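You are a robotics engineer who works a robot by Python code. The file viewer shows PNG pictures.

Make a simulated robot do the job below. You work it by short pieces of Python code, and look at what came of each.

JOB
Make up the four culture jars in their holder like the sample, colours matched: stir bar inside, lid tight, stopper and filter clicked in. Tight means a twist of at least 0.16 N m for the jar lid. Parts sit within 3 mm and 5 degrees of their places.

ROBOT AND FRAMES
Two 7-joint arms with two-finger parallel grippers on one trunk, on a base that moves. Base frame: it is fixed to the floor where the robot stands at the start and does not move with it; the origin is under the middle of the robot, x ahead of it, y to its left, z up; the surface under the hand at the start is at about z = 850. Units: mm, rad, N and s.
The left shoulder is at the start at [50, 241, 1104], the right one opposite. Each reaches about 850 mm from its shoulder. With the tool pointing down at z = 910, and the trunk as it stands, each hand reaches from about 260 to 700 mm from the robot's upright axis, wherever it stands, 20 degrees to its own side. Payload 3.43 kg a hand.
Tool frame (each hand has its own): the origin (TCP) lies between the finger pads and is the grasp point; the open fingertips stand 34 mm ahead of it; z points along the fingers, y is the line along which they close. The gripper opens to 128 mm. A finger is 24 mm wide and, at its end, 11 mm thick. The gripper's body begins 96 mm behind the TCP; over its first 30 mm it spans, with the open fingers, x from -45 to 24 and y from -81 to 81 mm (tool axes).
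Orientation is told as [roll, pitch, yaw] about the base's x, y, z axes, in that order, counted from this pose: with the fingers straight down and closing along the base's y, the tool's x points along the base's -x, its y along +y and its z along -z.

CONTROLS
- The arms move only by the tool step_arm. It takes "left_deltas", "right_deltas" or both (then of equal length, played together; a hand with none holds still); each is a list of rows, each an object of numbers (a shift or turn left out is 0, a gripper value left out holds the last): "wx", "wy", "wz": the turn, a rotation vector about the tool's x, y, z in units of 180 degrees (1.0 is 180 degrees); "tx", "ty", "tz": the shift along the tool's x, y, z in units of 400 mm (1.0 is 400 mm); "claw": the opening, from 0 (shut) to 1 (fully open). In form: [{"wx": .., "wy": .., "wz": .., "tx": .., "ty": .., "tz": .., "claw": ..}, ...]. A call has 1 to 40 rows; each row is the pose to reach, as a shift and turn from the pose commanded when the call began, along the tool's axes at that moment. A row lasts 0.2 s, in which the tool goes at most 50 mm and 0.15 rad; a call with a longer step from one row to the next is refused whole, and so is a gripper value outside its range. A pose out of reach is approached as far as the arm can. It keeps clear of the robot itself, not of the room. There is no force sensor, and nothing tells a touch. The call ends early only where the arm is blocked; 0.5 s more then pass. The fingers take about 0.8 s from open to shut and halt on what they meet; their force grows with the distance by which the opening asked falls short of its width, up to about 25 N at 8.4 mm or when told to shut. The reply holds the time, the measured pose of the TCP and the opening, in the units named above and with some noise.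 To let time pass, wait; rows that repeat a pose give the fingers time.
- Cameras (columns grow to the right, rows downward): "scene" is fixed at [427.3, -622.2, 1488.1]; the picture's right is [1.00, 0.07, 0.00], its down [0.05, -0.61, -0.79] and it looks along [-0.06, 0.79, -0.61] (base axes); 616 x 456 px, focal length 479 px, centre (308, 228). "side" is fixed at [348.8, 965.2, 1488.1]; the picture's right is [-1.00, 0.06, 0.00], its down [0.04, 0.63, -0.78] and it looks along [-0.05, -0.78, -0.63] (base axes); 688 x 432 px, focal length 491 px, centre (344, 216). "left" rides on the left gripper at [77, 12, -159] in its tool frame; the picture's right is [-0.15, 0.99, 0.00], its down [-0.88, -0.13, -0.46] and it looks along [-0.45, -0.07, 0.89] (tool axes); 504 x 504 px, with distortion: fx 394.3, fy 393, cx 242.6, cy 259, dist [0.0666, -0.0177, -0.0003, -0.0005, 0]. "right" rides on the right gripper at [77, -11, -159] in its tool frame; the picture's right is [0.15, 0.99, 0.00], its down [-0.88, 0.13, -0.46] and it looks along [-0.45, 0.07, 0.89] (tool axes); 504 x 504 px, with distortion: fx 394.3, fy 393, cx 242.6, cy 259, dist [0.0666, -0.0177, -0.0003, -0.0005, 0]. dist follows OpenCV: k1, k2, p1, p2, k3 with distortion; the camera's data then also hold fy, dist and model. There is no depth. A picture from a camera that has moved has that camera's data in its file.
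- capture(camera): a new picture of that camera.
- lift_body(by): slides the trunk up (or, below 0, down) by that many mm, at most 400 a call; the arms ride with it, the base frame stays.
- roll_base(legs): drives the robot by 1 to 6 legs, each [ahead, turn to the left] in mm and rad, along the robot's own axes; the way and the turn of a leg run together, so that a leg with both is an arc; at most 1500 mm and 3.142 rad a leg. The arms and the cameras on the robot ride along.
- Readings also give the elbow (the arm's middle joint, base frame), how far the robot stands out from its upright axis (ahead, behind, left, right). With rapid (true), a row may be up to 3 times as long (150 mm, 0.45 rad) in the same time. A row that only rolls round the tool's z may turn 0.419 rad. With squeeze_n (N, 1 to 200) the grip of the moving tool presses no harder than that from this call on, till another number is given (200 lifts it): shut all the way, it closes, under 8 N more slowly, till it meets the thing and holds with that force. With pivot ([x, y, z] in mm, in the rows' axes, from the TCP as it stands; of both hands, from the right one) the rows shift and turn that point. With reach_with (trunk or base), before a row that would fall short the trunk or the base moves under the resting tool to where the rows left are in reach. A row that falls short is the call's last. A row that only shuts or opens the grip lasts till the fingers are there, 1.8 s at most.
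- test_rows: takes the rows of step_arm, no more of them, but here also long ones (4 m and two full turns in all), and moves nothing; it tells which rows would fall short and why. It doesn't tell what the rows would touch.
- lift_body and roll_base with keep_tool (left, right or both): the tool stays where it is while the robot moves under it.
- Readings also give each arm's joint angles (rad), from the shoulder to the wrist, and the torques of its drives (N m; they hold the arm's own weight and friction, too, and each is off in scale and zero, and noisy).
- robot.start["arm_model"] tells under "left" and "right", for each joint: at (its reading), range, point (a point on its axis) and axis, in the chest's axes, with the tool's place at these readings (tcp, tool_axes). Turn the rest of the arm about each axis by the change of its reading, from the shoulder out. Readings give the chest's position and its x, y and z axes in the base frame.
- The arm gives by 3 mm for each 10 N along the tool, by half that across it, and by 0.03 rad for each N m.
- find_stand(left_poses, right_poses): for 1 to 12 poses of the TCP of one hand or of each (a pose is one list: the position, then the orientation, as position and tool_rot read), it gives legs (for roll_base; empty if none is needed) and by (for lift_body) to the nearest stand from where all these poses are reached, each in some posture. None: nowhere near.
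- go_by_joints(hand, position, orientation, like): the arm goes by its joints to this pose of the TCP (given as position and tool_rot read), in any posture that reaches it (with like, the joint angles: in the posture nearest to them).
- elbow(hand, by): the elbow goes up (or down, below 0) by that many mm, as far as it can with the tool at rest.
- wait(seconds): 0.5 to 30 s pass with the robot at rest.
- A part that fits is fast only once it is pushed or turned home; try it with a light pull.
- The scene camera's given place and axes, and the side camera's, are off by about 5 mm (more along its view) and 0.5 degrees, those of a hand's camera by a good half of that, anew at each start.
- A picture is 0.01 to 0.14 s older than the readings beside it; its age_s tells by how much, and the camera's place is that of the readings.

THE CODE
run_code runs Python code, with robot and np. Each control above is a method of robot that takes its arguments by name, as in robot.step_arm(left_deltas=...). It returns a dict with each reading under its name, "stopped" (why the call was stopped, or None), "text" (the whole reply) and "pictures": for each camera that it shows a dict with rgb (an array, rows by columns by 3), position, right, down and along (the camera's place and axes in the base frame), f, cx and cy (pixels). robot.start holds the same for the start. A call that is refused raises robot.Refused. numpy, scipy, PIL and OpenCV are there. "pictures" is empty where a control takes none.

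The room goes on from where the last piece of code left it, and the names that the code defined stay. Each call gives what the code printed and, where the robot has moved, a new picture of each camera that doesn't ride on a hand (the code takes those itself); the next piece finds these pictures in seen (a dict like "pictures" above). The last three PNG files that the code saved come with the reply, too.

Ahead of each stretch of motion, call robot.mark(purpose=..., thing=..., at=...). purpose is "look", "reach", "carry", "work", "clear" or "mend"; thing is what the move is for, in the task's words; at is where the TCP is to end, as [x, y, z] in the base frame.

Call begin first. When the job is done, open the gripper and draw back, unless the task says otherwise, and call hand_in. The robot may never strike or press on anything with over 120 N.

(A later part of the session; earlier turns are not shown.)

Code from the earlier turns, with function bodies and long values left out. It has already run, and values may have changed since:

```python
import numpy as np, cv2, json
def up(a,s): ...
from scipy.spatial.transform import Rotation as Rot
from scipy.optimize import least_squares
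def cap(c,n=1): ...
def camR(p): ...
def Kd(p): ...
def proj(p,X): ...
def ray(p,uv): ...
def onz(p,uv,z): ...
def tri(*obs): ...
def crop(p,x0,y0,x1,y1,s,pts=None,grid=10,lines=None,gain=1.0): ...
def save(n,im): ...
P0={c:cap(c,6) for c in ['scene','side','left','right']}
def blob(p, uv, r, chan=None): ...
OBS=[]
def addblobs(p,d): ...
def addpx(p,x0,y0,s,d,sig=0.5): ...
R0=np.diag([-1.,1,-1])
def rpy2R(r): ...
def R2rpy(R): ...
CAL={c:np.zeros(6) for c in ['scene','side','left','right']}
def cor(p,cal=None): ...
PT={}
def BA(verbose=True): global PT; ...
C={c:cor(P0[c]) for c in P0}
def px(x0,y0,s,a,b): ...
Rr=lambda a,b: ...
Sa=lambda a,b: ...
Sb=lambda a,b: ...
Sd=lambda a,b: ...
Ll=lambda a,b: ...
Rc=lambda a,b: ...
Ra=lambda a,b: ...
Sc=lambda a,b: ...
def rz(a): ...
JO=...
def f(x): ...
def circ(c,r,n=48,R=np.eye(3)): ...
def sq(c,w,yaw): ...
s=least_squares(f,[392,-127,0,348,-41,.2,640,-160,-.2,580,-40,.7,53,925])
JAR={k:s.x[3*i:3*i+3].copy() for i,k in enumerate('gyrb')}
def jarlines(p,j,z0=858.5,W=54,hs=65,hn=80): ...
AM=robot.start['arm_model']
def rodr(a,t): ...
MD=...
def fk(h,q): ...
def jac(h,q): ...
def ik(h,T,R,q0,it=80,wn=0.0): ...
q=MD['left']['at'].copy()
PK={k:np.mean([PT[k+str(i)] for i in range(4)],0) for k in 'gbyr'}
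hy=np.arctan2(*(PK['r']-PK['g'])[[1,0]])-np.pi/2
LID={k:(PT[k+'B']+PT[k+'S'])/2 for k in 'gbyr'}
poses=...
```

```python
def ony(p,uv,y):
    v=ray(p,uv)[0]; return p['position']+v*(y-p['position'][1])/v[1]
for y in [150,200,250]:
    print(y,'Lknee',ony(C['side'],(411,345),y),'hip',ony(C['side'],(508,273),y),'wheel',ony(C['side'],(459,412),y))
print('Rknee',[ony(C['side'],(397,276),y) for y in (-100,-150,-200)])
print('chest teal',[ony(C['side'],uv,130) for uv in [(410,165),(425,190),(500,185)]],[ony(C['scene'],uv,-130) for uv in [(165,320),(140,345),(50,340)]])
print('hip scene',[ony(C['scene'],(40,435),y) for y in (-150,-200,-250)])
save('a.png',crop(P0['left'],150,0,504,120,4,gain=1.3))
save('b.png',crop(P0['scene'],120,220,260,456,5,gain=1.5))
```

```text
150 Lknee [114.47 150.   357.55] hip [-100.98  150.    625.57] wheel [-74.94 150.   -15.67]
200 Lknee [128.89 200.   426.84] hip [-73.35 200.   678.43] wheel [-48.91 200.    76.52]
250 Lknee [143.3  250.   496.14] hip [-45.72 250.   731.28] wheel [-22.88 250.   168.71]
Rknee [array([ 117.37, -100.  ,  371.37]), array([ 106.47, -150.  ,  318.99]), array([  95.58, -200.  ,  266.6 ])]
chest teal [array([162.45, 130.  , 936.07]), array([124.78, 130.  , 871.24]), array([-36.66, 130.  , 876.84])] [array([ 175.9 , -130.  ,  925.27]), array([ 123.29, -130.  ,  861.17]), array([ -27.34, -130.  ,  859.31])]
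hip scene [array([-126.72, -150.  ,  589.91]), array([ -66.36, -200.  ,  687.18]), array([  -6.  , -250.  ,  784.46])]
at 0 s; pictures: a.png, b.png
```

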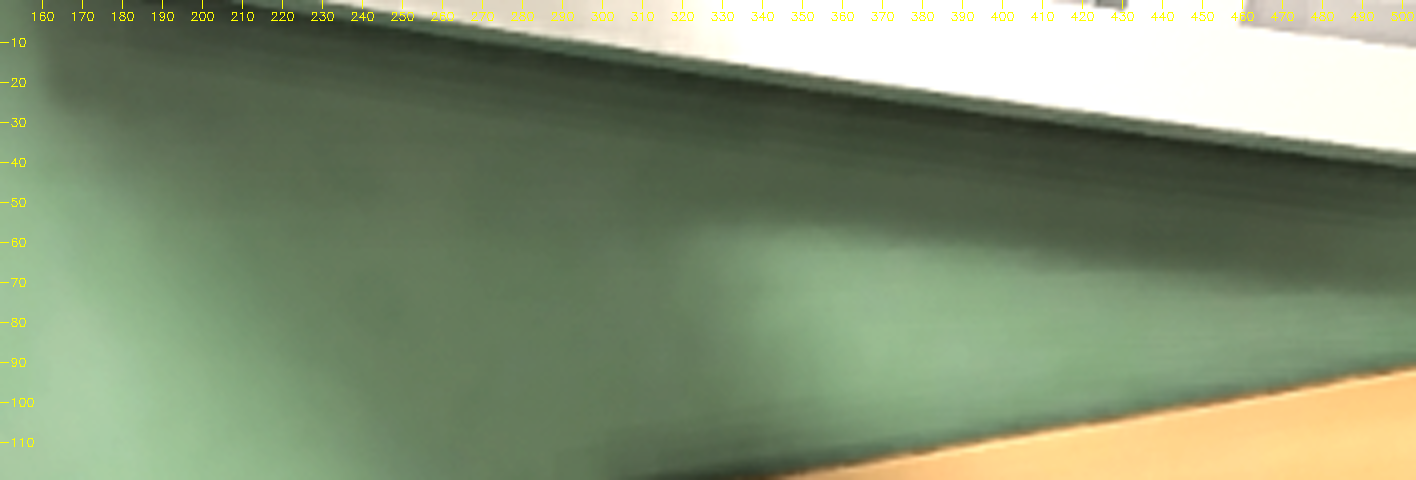

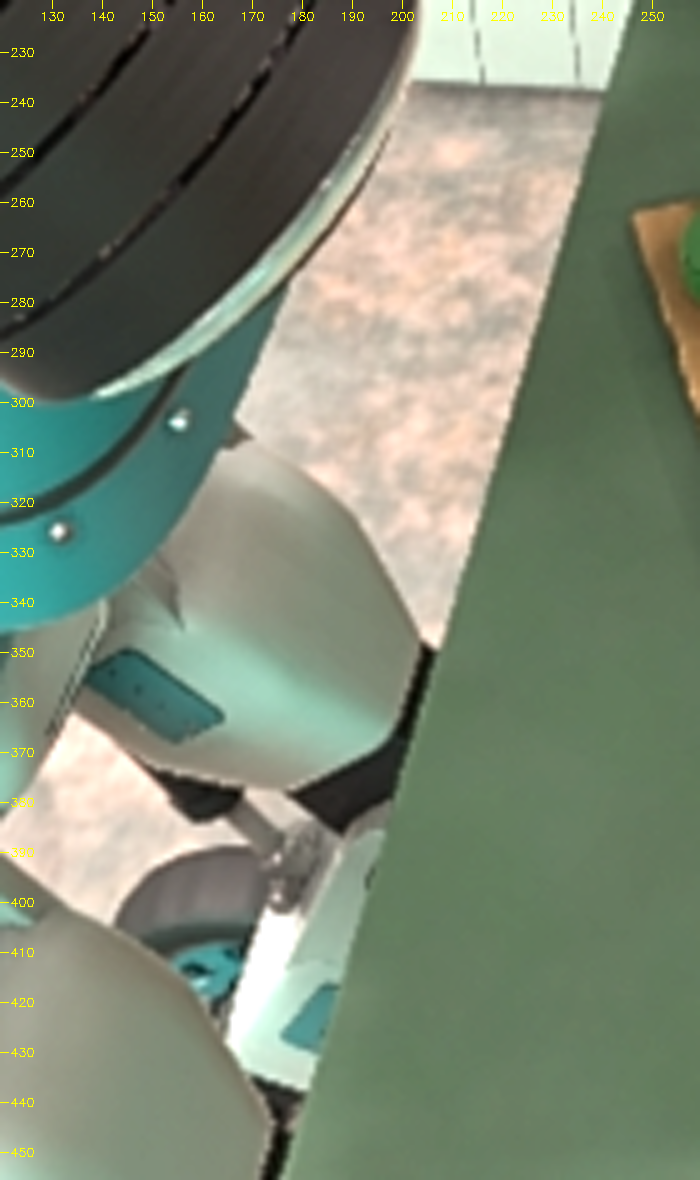

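```python
def margin(S,head,W):
    # best joint margin over elbow swivel, tool vertical; returns margin, swivel, forearm heading
    d=rz(-head)@(np.array(W)-S); L=np.linalg.norm(d); a,b=311.,300.
    if L>609 or L<235: return -1,0,0
    u=d/L; x=(a*a-b*b+L*L)/(2*L); r=np.sqrt(a*a-x*x)
    e1=np.cross([0,0,1],u); e1/=np.linalg.norm(e1); e2=np.cross(u,e1)
    best=(-9,0,0)
    for ps in np.radians(np.arange(-70,91,5)):
        E=u*x+r*(np.cos(ps)*e1+np.sin(ps)*e2); v=E/a; F=(d-E)/b
        q2=np.arcsin(v[1]); q1=np.arctan2(v[0],-v[2]); 
        if q1<-2: q1+=2*np.pi
        m=min(2.967-q1,q1+1.15,q2+.4,1.571-q2,2.007-(np.pi/2+np.arcsin(F[2])))
        if m>best[0]: best=(m,np.degrees(ps),np.degrees(np.arctan2(F[1],F[0])+head))
    return best
TG=dict(pg=PK['g'][:2],pb=PK['b'][:2],pr=PK['r'][:2],gl=(311,56),yj=(348,-41),f1=(389,41),bar=(551,-223),rj=(651,-135))
for head,Sx,Sy in [(0,70,60),(0,70,100),(-.2,85,70),(-.2,85,110),(-.4,100,70),(-.4,100,110)]:
    for Sz in [1104,1170,1225]:
        print(head,Sx,Sy,Sz,' '.join('%s %.2f/%.2f'%(k,margin(np.array([Sx,Sy,Sz]),head,[*v,900+236])[0],margin(np.array([Sx,Sy,Sz]),head,[*v,1060+236 if k[0]=='p' else 1000+236])[0]) for k,v in TG.items()))
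```

```text
0 70 60 1104 pg 0.23/-0.03 pb 0.32/0.11 pr 0.69/0.35 gl 0.57/0.44 yj 0.79/0.57 f1 0.76/0.53 bar 0.28/0.23 rj -1.00/-1.00
0 70 60 1170 pg 0.40/0.05 pb 0.46/0.17 pr 0.68/0.56 gl 0.69/0.55 yj 0.93/0.71 f1 0.82/0.68 bar 0.28/0.27 rj -1.00/-1.00
0 70 60 1225 pg 0.57/0.15 pb 0.62/0.25 pr 0.63/0.62 gl 0.83/0.63 yj 0.94/0.84 f1 0.94/0.76 bar 0.26/0.28 rj -1.00/-1.00
0 70 100 1104 pg 0.21/-0.07 pb 0.29/0.06 pr 0.58/0.41 gl 0.71/0.51 yj 0.83/0.62 f1 0.76/0.56 bar 0.12/0.06 rj -1.00/-1.00
0 70 100 1170 pg 0.40/0.02 pb 0.45/0.13 pr 0.72/0.45 gl 0.83/0.64 yj 0.83/0.76 f1 0.93/0.69 bar 0.12/0.11 rj -1.00/-1.00
0 70 100 1225 pg 0.58/0.12 pb 0.61/0.22 pr 0.71/0.51 gl 0.92/0.76 yj 0.83/0.83 f1 0.97/0.82 bar 0.10/0.13 rj -1.00/-1.00
-0.2 85 70 1104 pg 0.12/-0.09 pb 0.18/0.01 pr 0.41/0.28 gl -1.00/0.32 yj 0.77/0.55 f1 0.60/0.43 bar 0.46/0.40 rj 0.41/-1.00
-0.2 85 70 1170 pg 0.27/-0.03 pb 0.30/0.06 pr 0.55/0.30 gl -1.00/0.39 yj 0.89/0.70 f1 0.70/0.58 bar 0.48/0.45 rj 0.41/0.37
-0.2 85 70 1225 pg 0.43/0.05 pb 0.44/0.12 pr 0.47/0.35 gl 0.72/-1.00 yj 0.98/0.81 f1 0.81/0.61 bar 0.46/0.47 rj 0.34/0.42
-0.2 85 110 1104 pg 0.13/-0.13 pb 0.17/-0.02 pr 0.35/0.20 gl -1.00/0.44 yj 0.79/0.57 f1 0.72/0.50 bar 0.33/0.26 rj -1.00/-1.00
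-0.2 85 110 1170 pg 0.29/-0.06 pb 0.31/0.04 pr 0.48/0.24 gl -1.00/0.54 yj 0.95/0.71 f1 0.79/0.63 bar 0.32/0.31 rj -1.00/-1.00
-0.2 85 110 1225 pg 0.47/0.04 pb 0.46/0.11 pr 0.56/0.29 gl 0.84/-1.00 yj 0.95/0.84 f1 0.90/0.72 bar 0.30/0.33 rj -1.00/-1.00
-0.4 100 70 1104 pg 0.01/-0.13 pb 0.04/-0.08 pr 0.14/0.02 gl -1.00/0.17 yj 0.64/0.46 f1 0.37/0.30 bar 0.62/0.52 rj 0.59/0.39
-0.4 100 70 1170 pg 0.15/-0.09 pb 0.15/-0.05 pr 0.29/0.03 gl -1.00/-1.00 yj 0.72/0.62 f1 0.50/0.34 bar 0.66/0.60 rj 0.65/0.55
-0.4 100 70 1225 pg 0.24/-0.04 pb 0.26/-0.01 pr 0.40/0.06 gl -1.00/-1.00 yj 0.86/0.67 f1 0.66/0.40 bar 0.67/0.65 rj 0.66/0.62
-0.4 100 110 1104 pg 0.05/-0.16 pb 0.04/-0.09 pr 0.10/0.00 gl -1.00/0.31 yj 0.77/0.52 f1 0.51/0.42 bar 0.53/0.43 rj 0.49/-1.00
-0.4 100 110 1170 pg 0.18/-0.11 pb 0.16/-0.05 pr 0.25/0.03 gl -1.00/-1.00 yj 0.85/0.67 f1 0.63/0.49 bar 0.55/0.51 rj 0.53/0.43
-0.4 100 110 1225 pg 0.31/-0.04 pb 0.26/-0.00 pr 0.36/0.06 gl 0.71/-1.00 yj 0.94/0.79 f1 0.77/0.56 bar 0.54/0.54 rj -1.00/0.51
at 0 s; pictures: none, as the robot has not moved
```

```python
ST=dict(robot.start); LOG=[]
def vR(v): return rz(v[3])@R0@Rot.from_euler('YX',[v[4],v[5]]).as_matrix()
def Rv(R,yaw0=0,t0=0):
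    s=least_squares(lambda a:Rot.from_matrix(vR([0,0,0,*a]).T@R).as_rotvec(),[yaw0,t0,0]); return s.x
def meas(h='left'): return np.array(ST[h+'_position'],float),rpy2R(ST[h+'_tool_rot'])
CMD={}
def sync(h,yaw0=None):
    T,R=meas(h); old=CMD.get(h,np.r_[np.zeros(6),128.])
    CMD[h]=np.r_[T,Rv(R,old[3] if yaw0 is None else yaw0,old[4]),old[6]]
for h in ['left','right']: sync(h)
def W(p=None,yaw=None,tilt=None,roll=None,op=None,v=45,r=60,w=.14,dz=0): return dict(p=p,yaw=yaw,tilt=tilt,roll=roll,op=op,v=v,r=r,w=w,dz=dz)
def plan(wps,h='left',start=None,ease=2.0):
    V=[np.array(CMD[h] if start is None else start,float)]
    for w in wps:
        v=V[-1].copy()
        if w['p'] is not None: v[:3]=w['p']
        v[2]+=w['dz']
        for i,k in [(3,'yaw'),(4,'tilt'),(5,'roll'),(6,'op')]:
            if w[k] is not None: v[i]=w[k]
        V.append(v)
    n=len(wps); D=[];SP=[]
    L=[max(np.linalg.norm(V[i+1][:3]-V[i][:3]),1e-6) for i in range(n)]
    for i in range(n):
        a=0 if i==0 else min(wps[i-1]['r']/L[i],.5); b=0 if i==n-1 else min(wps[i]['r']/L[i],.5)
        for t in np.linspace(a,1-b,40): D.append(V[i]+(V[i+1]-V[i])*t); SP.append((wps[i]['v'],wps[i]['w']))
        if i<n-1:
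            A=D[-1]; B=V[i+1]+(V[i+2]-V[i+1])*min(wps[i]['r']/L[i+1],.5)
            for t in np.linspace(0,1,30)[1:-1]:
                D.append((1-t)**2*A+2*t*(1-t)*V[i+1]+t*t*B); SP.append(((1-t)*wps[i]['v']+t*wps[i+1]['v'],(1-t)*wps[i]['w']+t*wps[i+1]['w']))
    D=np.array(D); SP=np.array(SP); Rs=Rot.from_matrix([vR(v) for v in D])
    ds=np.maximum.reduce([np.linalg.norm(np.diff(D[:,:3],axis=0),axis=1)/SP[1:,0],(Rs[:-1].inv()*Rs[1:]).magnitude()/SP[1:,1],abs(np.diff(D[:,6]))/30,np.full(len(D)-1,1e-9)])
    S=np.r_[0,np.cumsum(ds)]; tot=S[-1]; e=min(ease,tot); N=max(1,int(np.ceil(tot+e))); e=min(max(N-tot,1e-3),N/2)
    vm=tot/(N-e); t=np.arange(1,N+1.)
    s=np.where(t<e,vm*t*t/(2*e),np.where(t>N-e,tot-vm*(N-t)**2/(2*e),vm*(t-e/2)))
    return np.array([np.interp(s,S,D[:,k]) for k in range(7)]).T
def rows(path,v0):
    R=vR(v0); out=[]
    for v in path:
        t=R.T@(v[:3]-v0[:3])/400; w=Rot.from_matrix(R.T@vR(v)).as_rotvec()/np.pi
        out.append(dict(wx=float(w[0]),wy=float(w[1]),wz=float(w[2]),tx=float(t[0]),ty=float(t[1]),tz=float(t[2]),claw=float(np.clip(v[6]/128,0,1))))
    return out
def upd(r):
    global ST
    ST={**ST,**{k:v for k,v in r.items() if k!='pictures'}}; LOG.append((dict(ST),{h:CMD[h].copy() for h in CMD}))
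    return r
def show(h='left'):
    T,R=meas(h); v=CMD[h]
    print('t',ST['clock'],'pos',T,'err',T-v[:3],'roterr',np.round(Rot.from_matrix(R@vR(v).T).as_rotvec(),4).tolist(),'open',ST[h+'_opening'],'stopped',ST['stopped'])
    print('  q',ST[h+'_joint angles'],'tau',ST[h+'_joint torques'],'elbow',ST[h+'_elbow'],'chest',ST['chest position'])
def run(path,h='left',quiet=False,**kw):
    path=np.atleast_2d(path); k=int(np.ceil(len(path)/40))
    for part in np.array_split(path,k):
        r=robot.step_arm(**{h+'_deltas':rows(part,CMD[h])},**kw); CMD[h]=part[-1].copy(); upd(r)
        if r['stopped']: print('STOPPED',r['text']); show(h); raise RuntimeError('stopped')
    if not quiet: show(h)
    return r
def test(path,h='left'):
    if len(path)>40: path=path[np.linspace(0,len(path)-1,40).round().astype(int)]
    r=robot.test_rows(**{h+'_deltas':rows(path,CMD[h])}); print(len(path),r['text']); return r['text'].startswith('every')
def go(wps,h='left',**kw):
    p=plan(wps,h)
    if not test(p,h): raise RuntimeError('unreachable')
    return run(p,h,**kw)
def mark(purpose,thing,at): robot.mark(purpose=purpose,thing=thing,at=[float(x) for x in at[:3]])
p=plan([W([300,-400,990],yaw=-.5)],'right'); print(p); test(p,'right')
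```

```text
[[ 418.84 -132.57 1176.2    -0.02   -0.     -0.    128.  ]
 [ 407.54 -157.98 1158.51   -0.06   -0.     -0.    128.  ]
 [ 392.13 -192.66 1134.36   -0.12   -0.     -0.    128.  ]
 [ 376.72 -227.35 1110.21   -0.19   -0.     -0.    128.  ]
 [ 361.3  -262.05 1086.05   -0.25   -0.     -0.    128.  ]
 [ 345.88 -296.75 1061.89   -0.31   -0.     -0.    128.  ]
 [ 330.47 -331.44 1037.74   -0.38   -0.     -0.    128.  ]
 [ 315.06 -366.12 1013.59   -0.44   -0.     -0.    128.  ]
 [ 303.76 -391.53  995.9    -0.48   -0.     -0.    128.  ]
 [ 300.   -400.    990.     -0.5    -0.     -0.    128.  ]]
10 every row is in reach
at 0 s; pictures: scene, side
```

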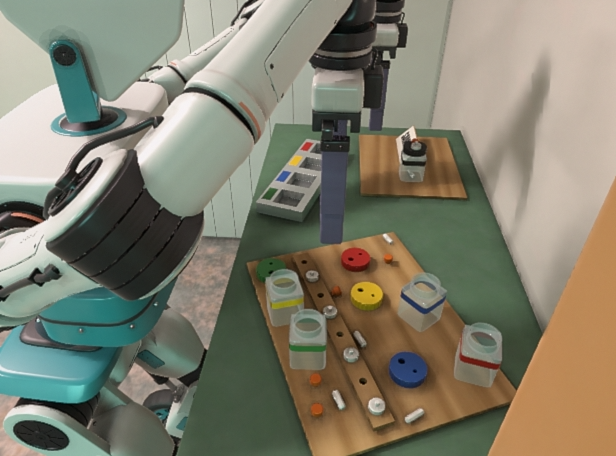

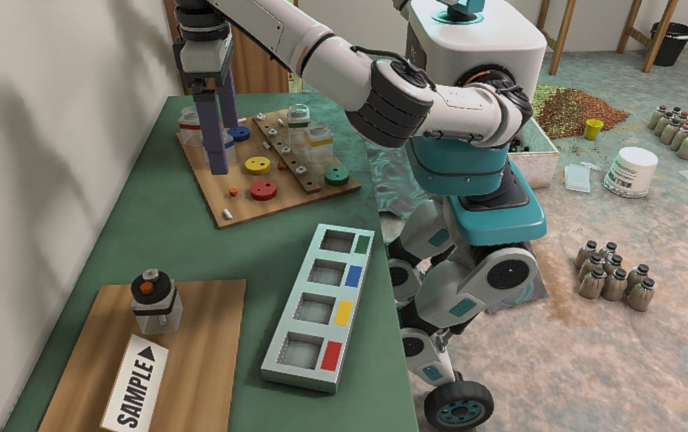

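```python
OFF=np.array([-5,171,-100.]); D=np.radians
def tt(name,wps):
    for w in wps:
        if w['p'] is not None: w['p']=np.array(w['p'],float)+OFF
    print(name,end=': '); test(plan(wps))
y74=hy+np.pi/2
tt('red jar',[W([651,-135,1030],yaw=D(-14),tilt=D(-20)),W([651,-135,925]),W([651,-135,1040]),W([*PK['r'][:2],1040],yaw=y74),W([*PK['r'][:2],925])])
tt('red jar15',[W([651,-135,1030],yaw=D(-14),tilt=D(-15)),W([651,-135,925]),W([651,-135,1040]),W([*PK['r'][:2],1040],yaw=y74),W([*PK['r'][:2],925])])
tt('green jar',[W([394,-128,1030],yaw=D(93)),W([394,-128,925]),W([394,-128,1050]),W([*PK['g'][:2],1050],yaw=y74),W([*PK['g'][:2],925])])
tt('bar',[W([551,-223,1000],yaw=D(35)),W([551,-223,894]),W([551,-223,1020]),W([*PK['r'][:2],1020],yaw=y74),W([*PK['r'][:2],975])])
tt('green lid',[W([311,56,1000],yaw=D(90)),W([311,56,894]),W([311,56,1020]),W([*PK['g'][:2],1020],yaw=y74),W([*PK['g'][:2],965])])
for a in [-15,0,15]:
  tt('horiz red %d'%a,[W([436,11,1000],yaw=D(180)),W([436,11,894]),W([436,11,1030]),W([PK['r'][0]-30,PK['r'][1],1030],yaw=D(180+a),tilt=D(90)),W(dz=-75)])
```

```text
red jar: 31 every row is in reach
red jar15: 31 every row is in reach
green jar: 29 every row is in reach
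bar: 33 every row is in reach
green lid: 23 every row is in reach
horiz red -15: 40 every row is in reach
horiz red 0: 40 every row is in reach
horiz red 15: 40 left hand would fall short: row 26, 27, 28, 29, 30, 31, 32, 33, 34, 35, 36, 37, 38, 39, 40 (row 26: joint 7 at its end (1 is at the shoulder); short by 15.0 mm and 2.129 rad; another posture of the arm reaches the last pose; with reach_with the robot looks for a place from which the rows are in reach)
at 0 s; pictures: scene, side
```

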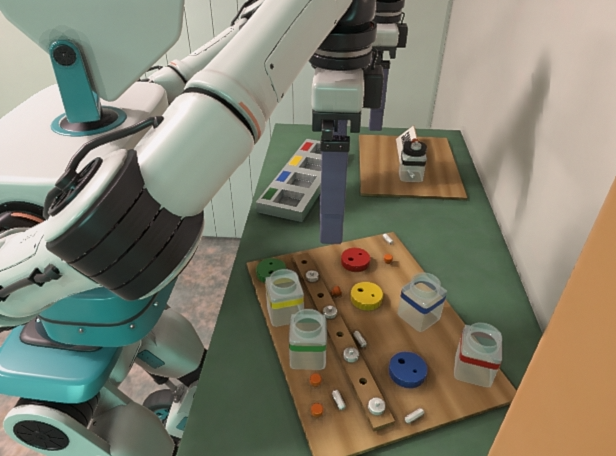

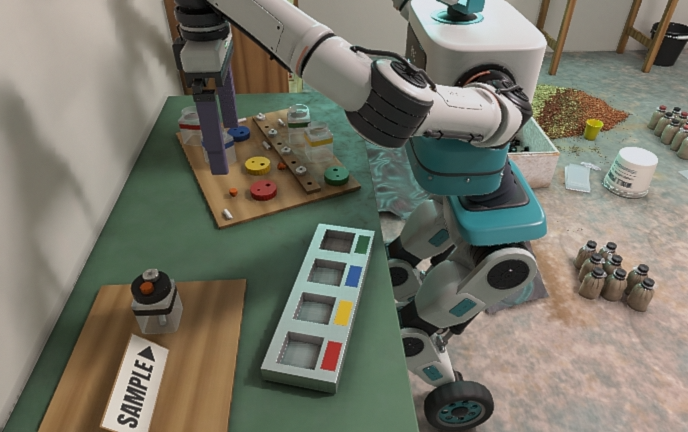

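```python
mark('reach','culture jars',[492,291,1221])
upd(robot.lift_body(by=100)); 
for h in CMD: CMD[h][2]+=100
show('left')
mark('clear','right hand out of the way',[290,-400,1080])
go([W([290,-400,1080],yaw=-.5)],'right')
mark('reach','culture jars',[480,120,1221])
r=upd(robot.roll_base(legs=[[-275,0],[0,-0.7],[190,0],[140,0.7]])); print(r['text'])
```

```text
t 1.8 pos [ 493.4  290.8 1220.1] err [ 0.6 -0.2 -0.7] roterr [-0.0, 0.0, 0.0] open 127.8 stopped None
  q [2.077, 0.731, -1.553, 1.29, -1.288, 2.011, -2.515] tau [13.68, -2.85, 6.36, -0.96, 0.09, 0.13, -0.08] elbow [262.1, 432.2, 1326.1] chest [-0.1, -0.4, 1204.6]
11 every row is in reach
t 4.3 pos [ 290.1 -401.1 1080.1] err [ 0.1 -1.1  0.1] roterr [-0.0019, -0.0035, 0.002] open 128.0 stopped None
  q [2.306, 1.625, -1.859, 2.217, -1.325, 1.941, -2.0] tau [4.63, -6.57, 4.91, -1.76, 0.01, 0.05, 0.17] elbow [55.6, -552.6, 1201.5] chest [-0.2, -0.4, 1204.4]
clock: 11.2
left_position: [489.9, 125.1, 1222.3]
left_tool_rot: [0.001, -0.001, 0.005]
left_opening: 127.8
left_joint angles: [2.079, 0.731, -1.552, 1.288, -1.286, 2.014, -2.515]
left_joint torques: [12.96, -2.81, 6.29, -0.64, -0.1, 0.01, -0.03]
left_elbow: [258.5, 264.0, 1321.6]
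right_position: [290.5, -568.5, 1080.2]
right_tool_rot: [0.0, -0.007, -0.493]
right_opening: 128.0
right_joint angles: [2.3, 1.623, -1.852, 2.217, -1.325, 1.944, -1.998]
right_joint torques: [5.57, -6.11, 4.96, -1.74, 0.04, -0.09, 0.1]
right_elbow: [58.0, -721.9, 1203.4]
trunk travel left (down, up): [-375.0, 26.0]
robot x, y, heading: [-0.6, -167.6, 0.007]
stands out: [540.0, 280.0, 494.0, 614.0]
chest position: [-0.9, -168.6, 1204.2]
chest axes: [[1.0, 0.0042, 0.0003], [-0.0042, 1.0, 0.0001], [-0.0003, -0.0001, 1.0]]
at 11 s; pictures: scene, side
```

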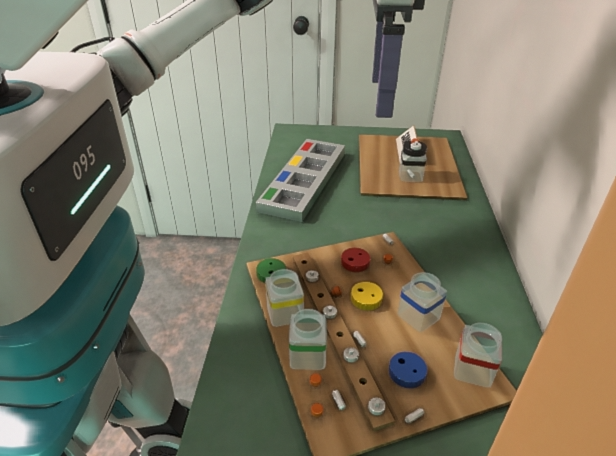

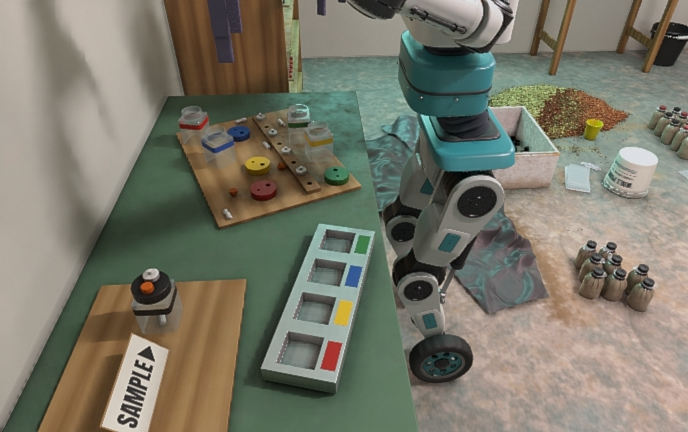

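```python
for h in CMD: sync(h)
def snap(n=3):
    p=cap('left',n); p['T'],p['R']=meas('left'); p['cmd']=CMD['left'].copy(); p['open']=ST['left_opening']; PICS.append(p); return p
PICS=[]
p1=snap(4); S1=cap('scene',6); D1=cap('side',6); pr=cap('right',1)
c=cor(p1)
print(p1['R'].T@(p1['position']-p1['T']))
save('a.png',crop(p1,0,0,504,380,3.4,grid=20,pts=proj(c,list(PT.values()))))
save('b.png',pr['rgb'])
save('c.png',crop(S1,245,125,355,230,11))
```

```text
[  77.28   11.75 -159.07]
at 11 s; pictures: a.png, b.png, c.png
```

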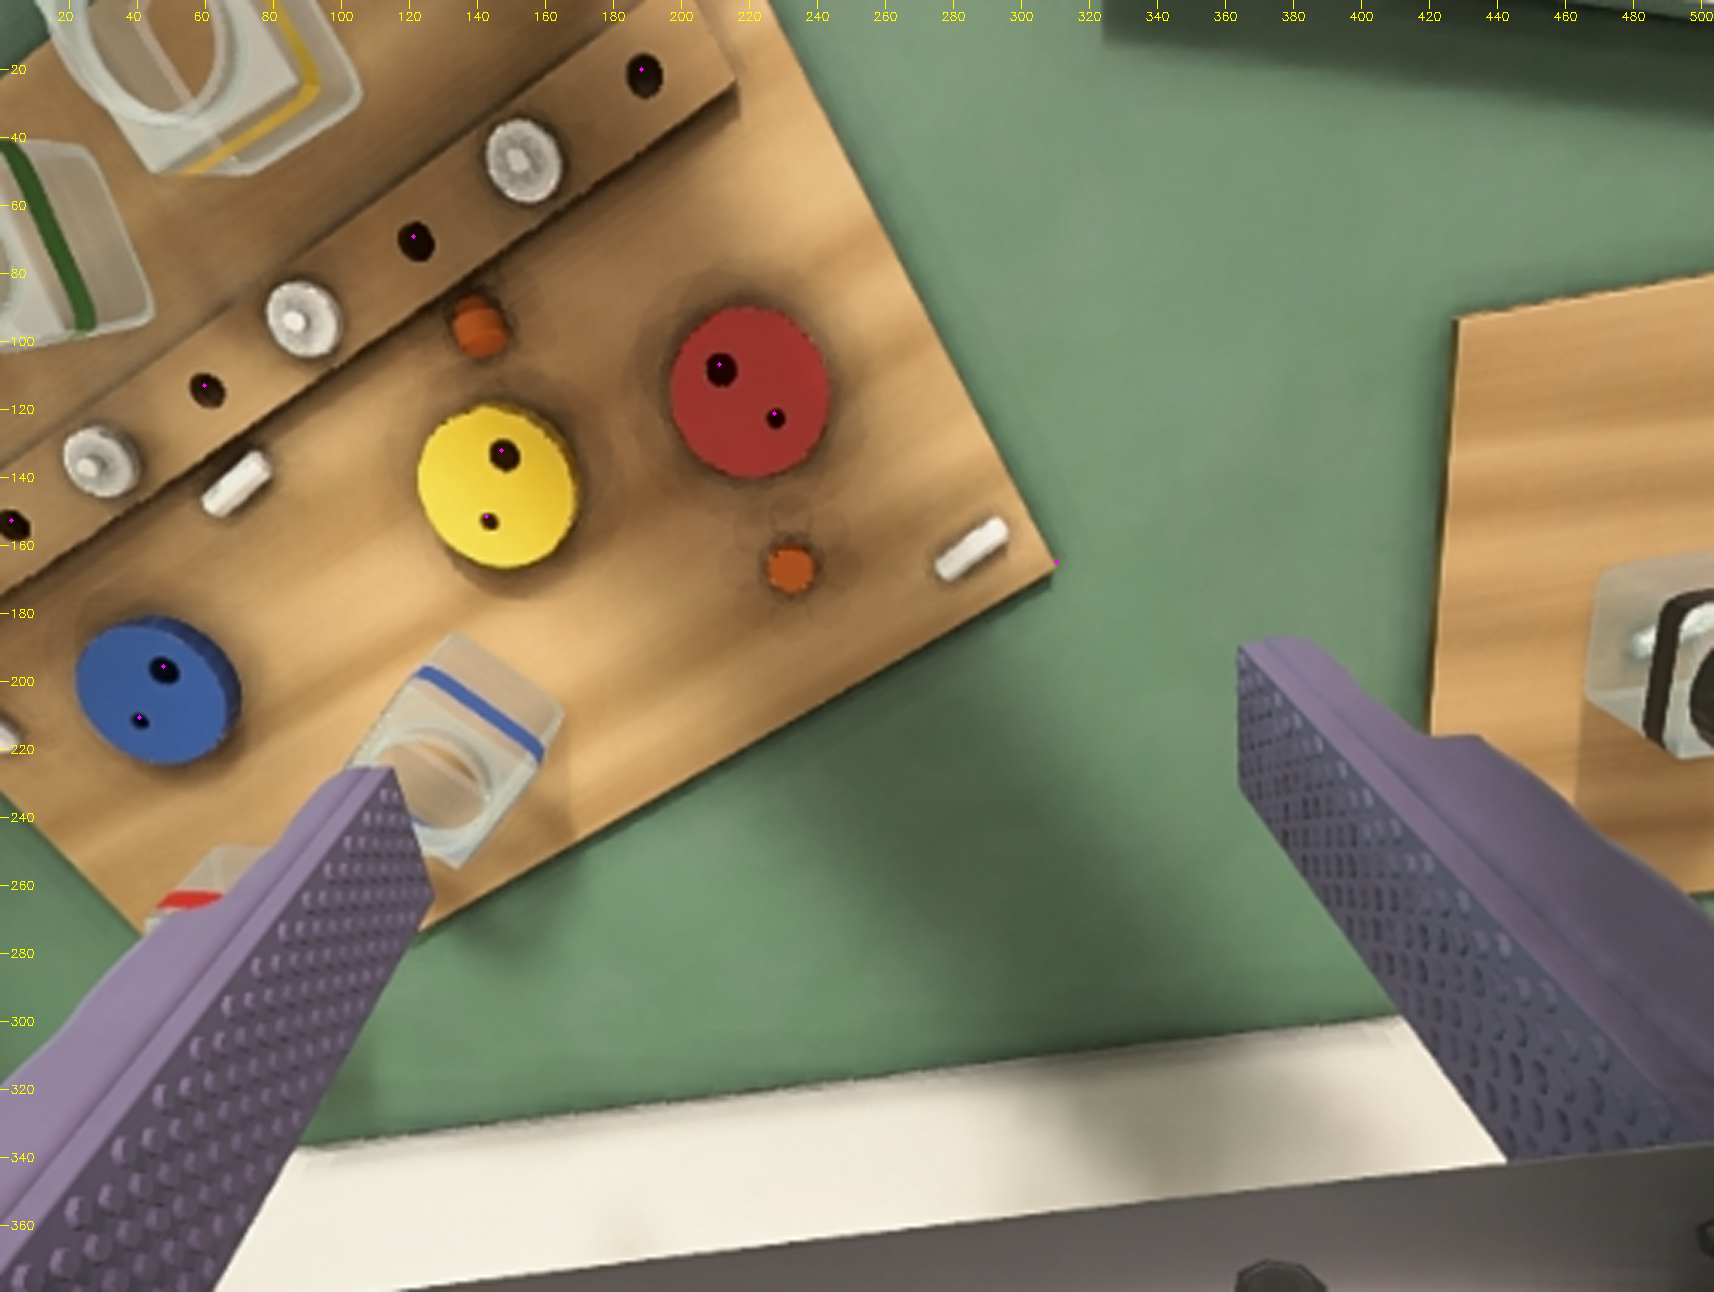

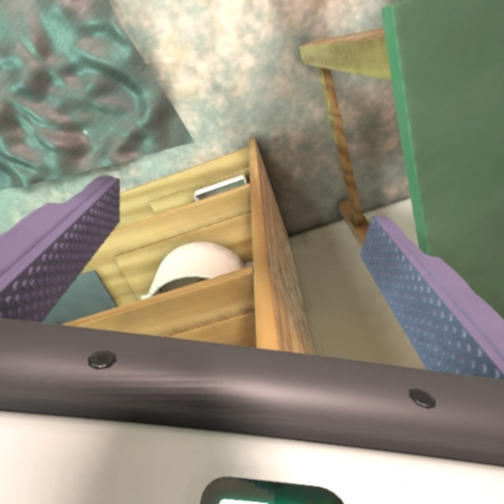

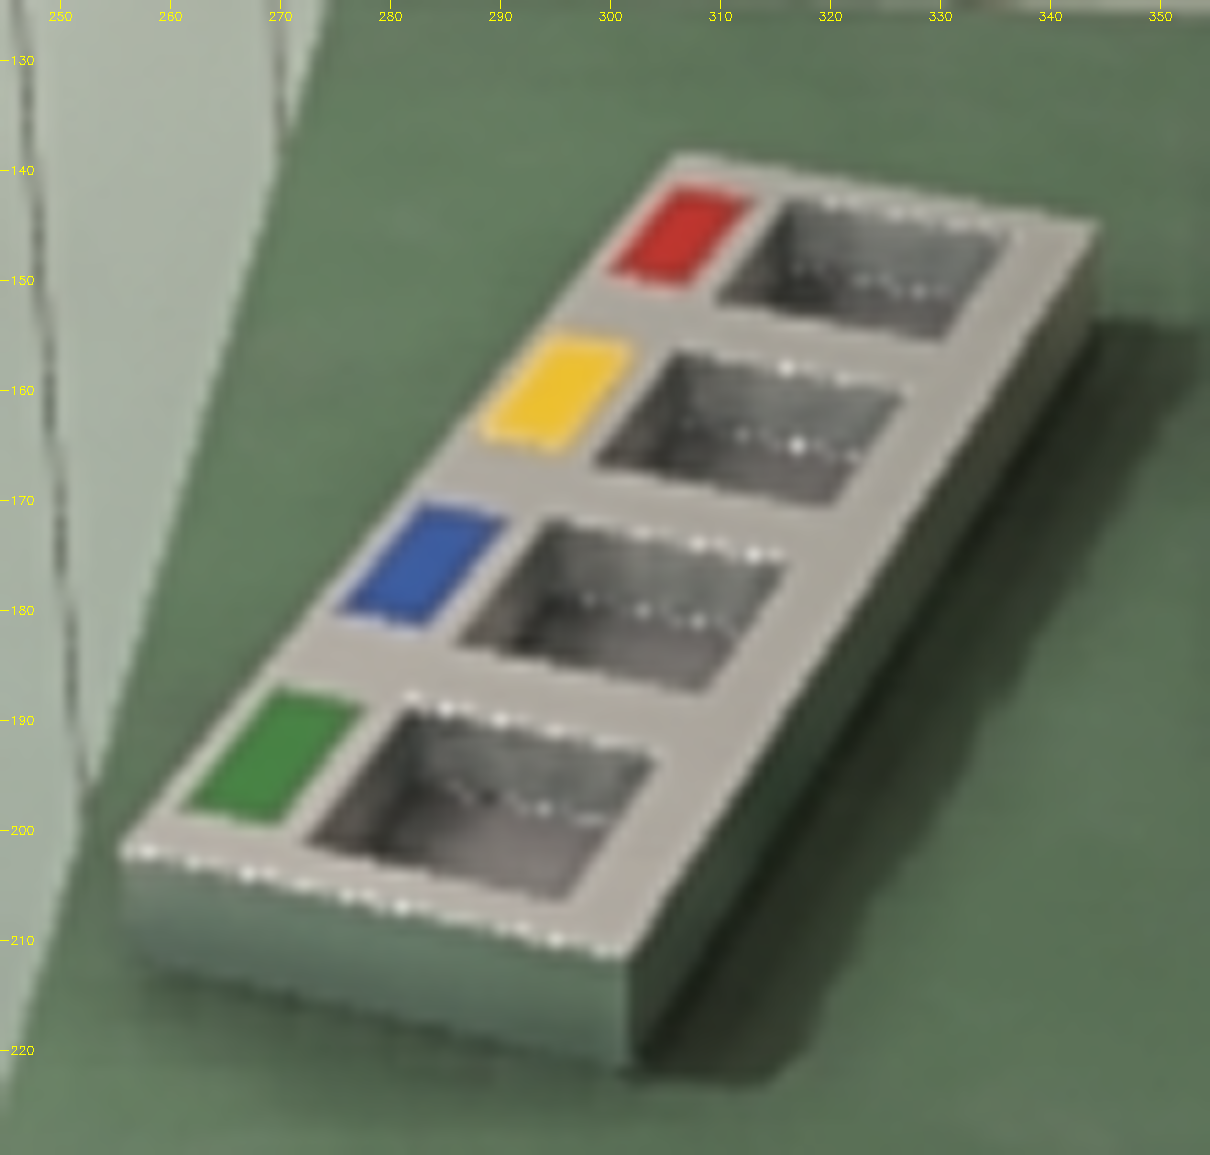

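```python
RAD={n:(5.3 if n[0]=='h' or n[1]=='B' else 3.2) for n in PT if n[0]=='h' or n[1] in 'BS'}
def addholes(p,ns,sig=.3):
    c=cor(p)
    for n in ns:
        uv=proj(c,PT[n])[0]; r=np.linalg.norm(proj(c,circ(PT[n],RAD[n]))-uv,axis=1).max()+2
        b=blob(p,uv,r+1); b=blob(p,b,r); print(n,np.round(b-uv,1),end='; '); OBS.append((p,n,b,sig))
    print()
addholes(p1,['h1','h2','h3','yB','yS','rB','rS','bB','bS'])
addpx(S1,245,125,11,dict(H3=(1104,223),r0=(947,340),r3=(1015,232),y0=(833,507),y3=(906,395)),0.6)
BA(False); print(CAL['left'],PT['h2'],PT['bB'])
mark('reach','red jar',[651,-135,928])
j=JAR['r']
go([W([j[0]-8,j[1]+2,1015],yaw=j[2],tilt=D(-15),op=82)])
p2=snap(); c=cor(p2); print(p2['R'].T@(p2['position']-p2['T']))
save('a.png',crop(p2,0,0,504,400,3.2,grid=20,pts=proj(c,list(PT.values())),lines=sum([jarlines(c,JAR[k],z0=860,hs=66.5,hn=81) for k in 'rb'],[])))
```

```text
h1 [0.9 1.9]; h2 [1.  1.7]; h3 [0.8 1.5]; yB [0.9 1.5]; yS [0.8 1.5]; rB [0.7 1.6]; rS [0.5 1.7]; bB [0.3 1.3]; bS [0.2 1.2]; 
[ 2.41  1.    0.16  0.01 -0.   -0.  ] [406.66  -2.12 869.67] [ 538.3  -138.19  875.51]
11 every row is in reach
t 14.2 pos [ 642.5 -134.4 1014.3] err [-0.25 -1.47 -0.7 ] roterr [-0.0052, -0.0051, 0.0012] open 86.3 stopped None
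  q [1.705, 0.08, -1.71, 0.881, -1.525, 1.33, -2.573] tau [17.51, 0.84, 5.9, -0.51, -0.11, -0.3, -0.08] elbow [356.1, 75.8, 1239.7] chest [-1.4, -167.7, 1203.0]
[  76.84   11.2  -159.16]
Traceback (most recent call last):
  File "code20", line 16, in <module>
    save('a.png',crop(p2,0,0,504,400,3.2,grid=20,pts=proj(c,list(PT.values())),lines=sum([jarlines(c,JAR[k],z0=860,hs=66.5,hn=81) for k in 'rb'],[])))
                 ~~~~^^^^^^^^^^^^^^^^^^^^^^^^^^^^^^^^^^^^^^^^^^^^^^^^^^^^^^^^^^^^^^^^^^^^^^^^^^^^^^^^^^^^^^^^^^^^^^^^^^^^^^^^^^^^^^^^^^^^^^^^^^^^^^^^
  File "code2", line 49, in crop
    for u,v in pts: cv2.circle(im,f(u,v),2,(255,0,255),-1)
                    ~~~~~~~~~~^^^^^^^^^^^^^^^^^^^^^^^^^^^^
cv2.error: OpenCV(4.12.0) :-1: error: (-5:Bad argument) in function 'circle'
> Overload resolution failed:
>  - Can't parse 'center'. Sequence item with index 0 has a wrong type
>  - Can't parse 'center'. Sequence item with index 0 has a wrong type
at 14 s; pictures: scene, side
```

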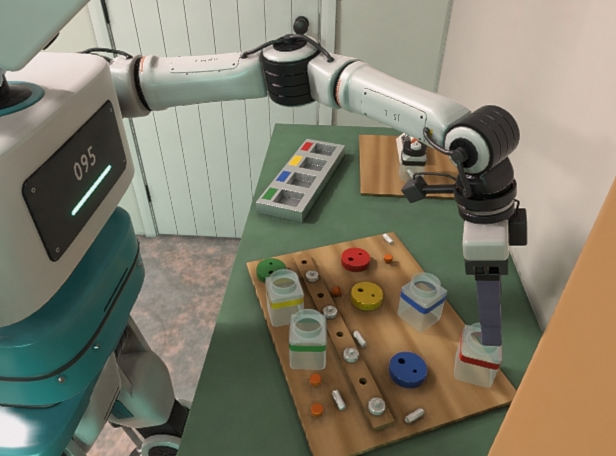

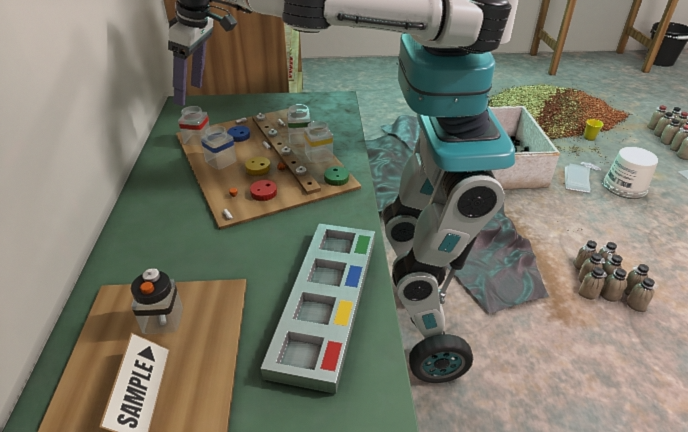

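```python
_crop=crop
def crop(p,x0,y0,x1,y1,s,pts=None,grid=10,lines=None,gain=1.0):
    x0,y0,x1,y1=[int(a) for a in (max(x0,0),max(y0,0),x1,y1)]
    if pts is not None: pts=[q for q in pts if np.all(abs(q)<2000)]
    if lines is not None: lines=[L for L in lines if np.all(abs(L)<3000)]
    return _crop(p,x0,y0,x1,y1,s,pts,grid,lines,gain)
p2b=snap(); print(p2['position'],p2b['position'],p2['along'],p2b['along'])
save('a.png',crop(p2b,0,0,504,400,3.2,grid=20,pts=proj(c,list(PT.values())),lines=sum([jarlines(c,JAR[k],z0=860,hs=66.5,hn=81) for k in 'rb'],[])))
```

```text
[ 532.1  -96.2 1147.4] [ 532.1  -96.2 1147.4] [ 0.64 -0.22 -0.74] [ 0.64 -0.22 -0.74]
at 14 s; pictures: a.png
```

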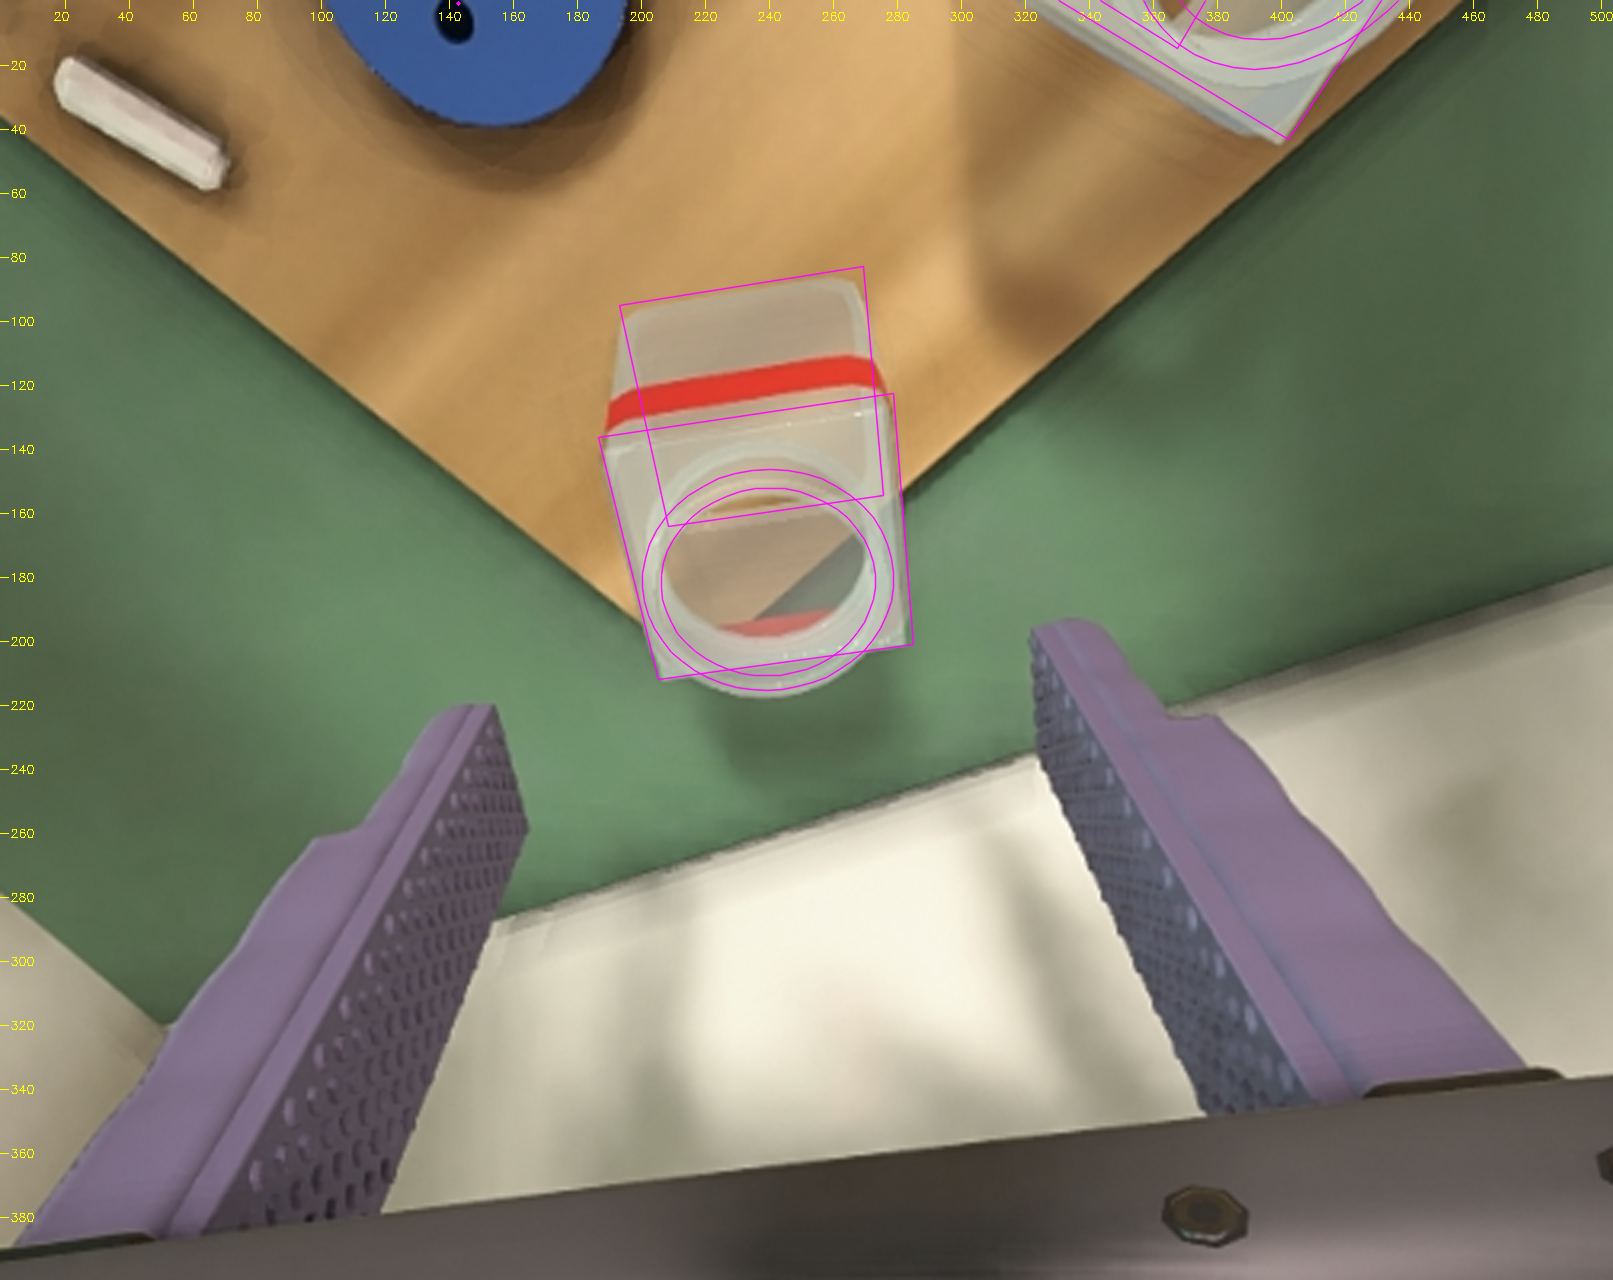

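```python
addholes(p2b,['bS']); BA(False); print(CAL['left'],PT['h2'],PT['bB'])
JO={k:[(s_,(P0[p['name']],uv)) for s_,(p,uv) in v] for k,v in JO.items()}
JO['r']+=[((1,-1),(p2b,px(0,0,3.2,661,683))),((1,1),(p2b,px(0,0,3.2,908,645)))]
JO['b']+=[((1,-1),(p2b,px(0,0,3.2,1283,146)))]
def fitjars():
    global JAR,JW,JS
    def f(x):
        res=[]
        for i,k in enumerate('gyrb'):
            for (sx,sy),(p,uv) in JO[k]:
                X=np.r_[x[3*i:3*i+2],x[13]]+rz(x[3*i+2])@np.array([sx,sy,0])*x[12]/2
                res+=list(proj(cor(p),X)[0]-uv)
        return res
    s=least_squares(f,np.r_[np.ravel([JAR[k] for k in 'gyrb']),53,926]); print(s.x,np.abs(s.fun).max())
    JAR={k:s.x[3*i:3*i+3].copy() for i,k in enumerate('gyrb')}; JW,JS=s.x[12:]
fitjars()
j=JAR['r']
err=meas()[0]-CMD['left'][:3]
tgt=np.r_[j[:2]-6*np.array([np.cos(j[2]),np.sin(j[2])]),929]-err*[1,1,0]
mark('reach','red jar',tgt)
go([W(tgt,yaw=j[2],v=30)])
p3=snap()
def grip(op=0,n=None,**kw):
    v=CMD['left'].copy(); v[6]=op
    if n: kw['squeeze_n']=n
    return run([v],**kw)
grip(0,18)
p4=snap(); c=cor(p4)
save('a.png',np.hstack([crop(p,100,100,400,420,3,grid=20,lines=jarlines(cor(p),JAR['r'],z0=JS-66.5,hs=66.5,hn=81)) for p in (p3,p4)]))
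```

```text
bS [-1.3  5.3]; 
[ 3.16 -0.02  0.    0.01 -0.   -0.  ] [407.67  -3.69 868.74] [ 540.01 -140.27  874.74]
[ 394.51 -129.15    0.06  348.25  -42.86    0.33  652.25 -135.85   -0.23  579.62  -32.08    0.75   52.63  926.45] 0.9114407391622876
5 every row is in reach
t 15.6 pos [ 645.4 -134.2  927.6] err [-1.26 -1.17 -1.4 ] roterr [-0.0073, -0.0016, 0.0029] open 82.0 stopped None
  q [1.564, 0.059, -1.763, 0.841, -1.588, 1.197, -2.562] tau [17.16, -0.01, 5.61, -0.11, -0.18, -0.24, -0.01] elbow [359.8, 72.6, 1198.3] chest [-1.4, -167.8, 1203.0]
t 17.2 pos [ 645.2 -134.2  928.9] err [-1.46 -1.17 -0.1 ] roterr [-0.0003, -0.0012, 0.0007] open 55.3 stopped None
  q [1.566, 0.056, -1.765, 0.838, -1.59, 1.203, -2.56] tau [16.53, 0.18, 5.7, -0.27, -0.13, -0.27, -0.01] elbow [361.7, 74.3, 1197.5] chest [-1.4, -168.0, 1203.0]
at 17 s; pictures: scene, side, a.png
```

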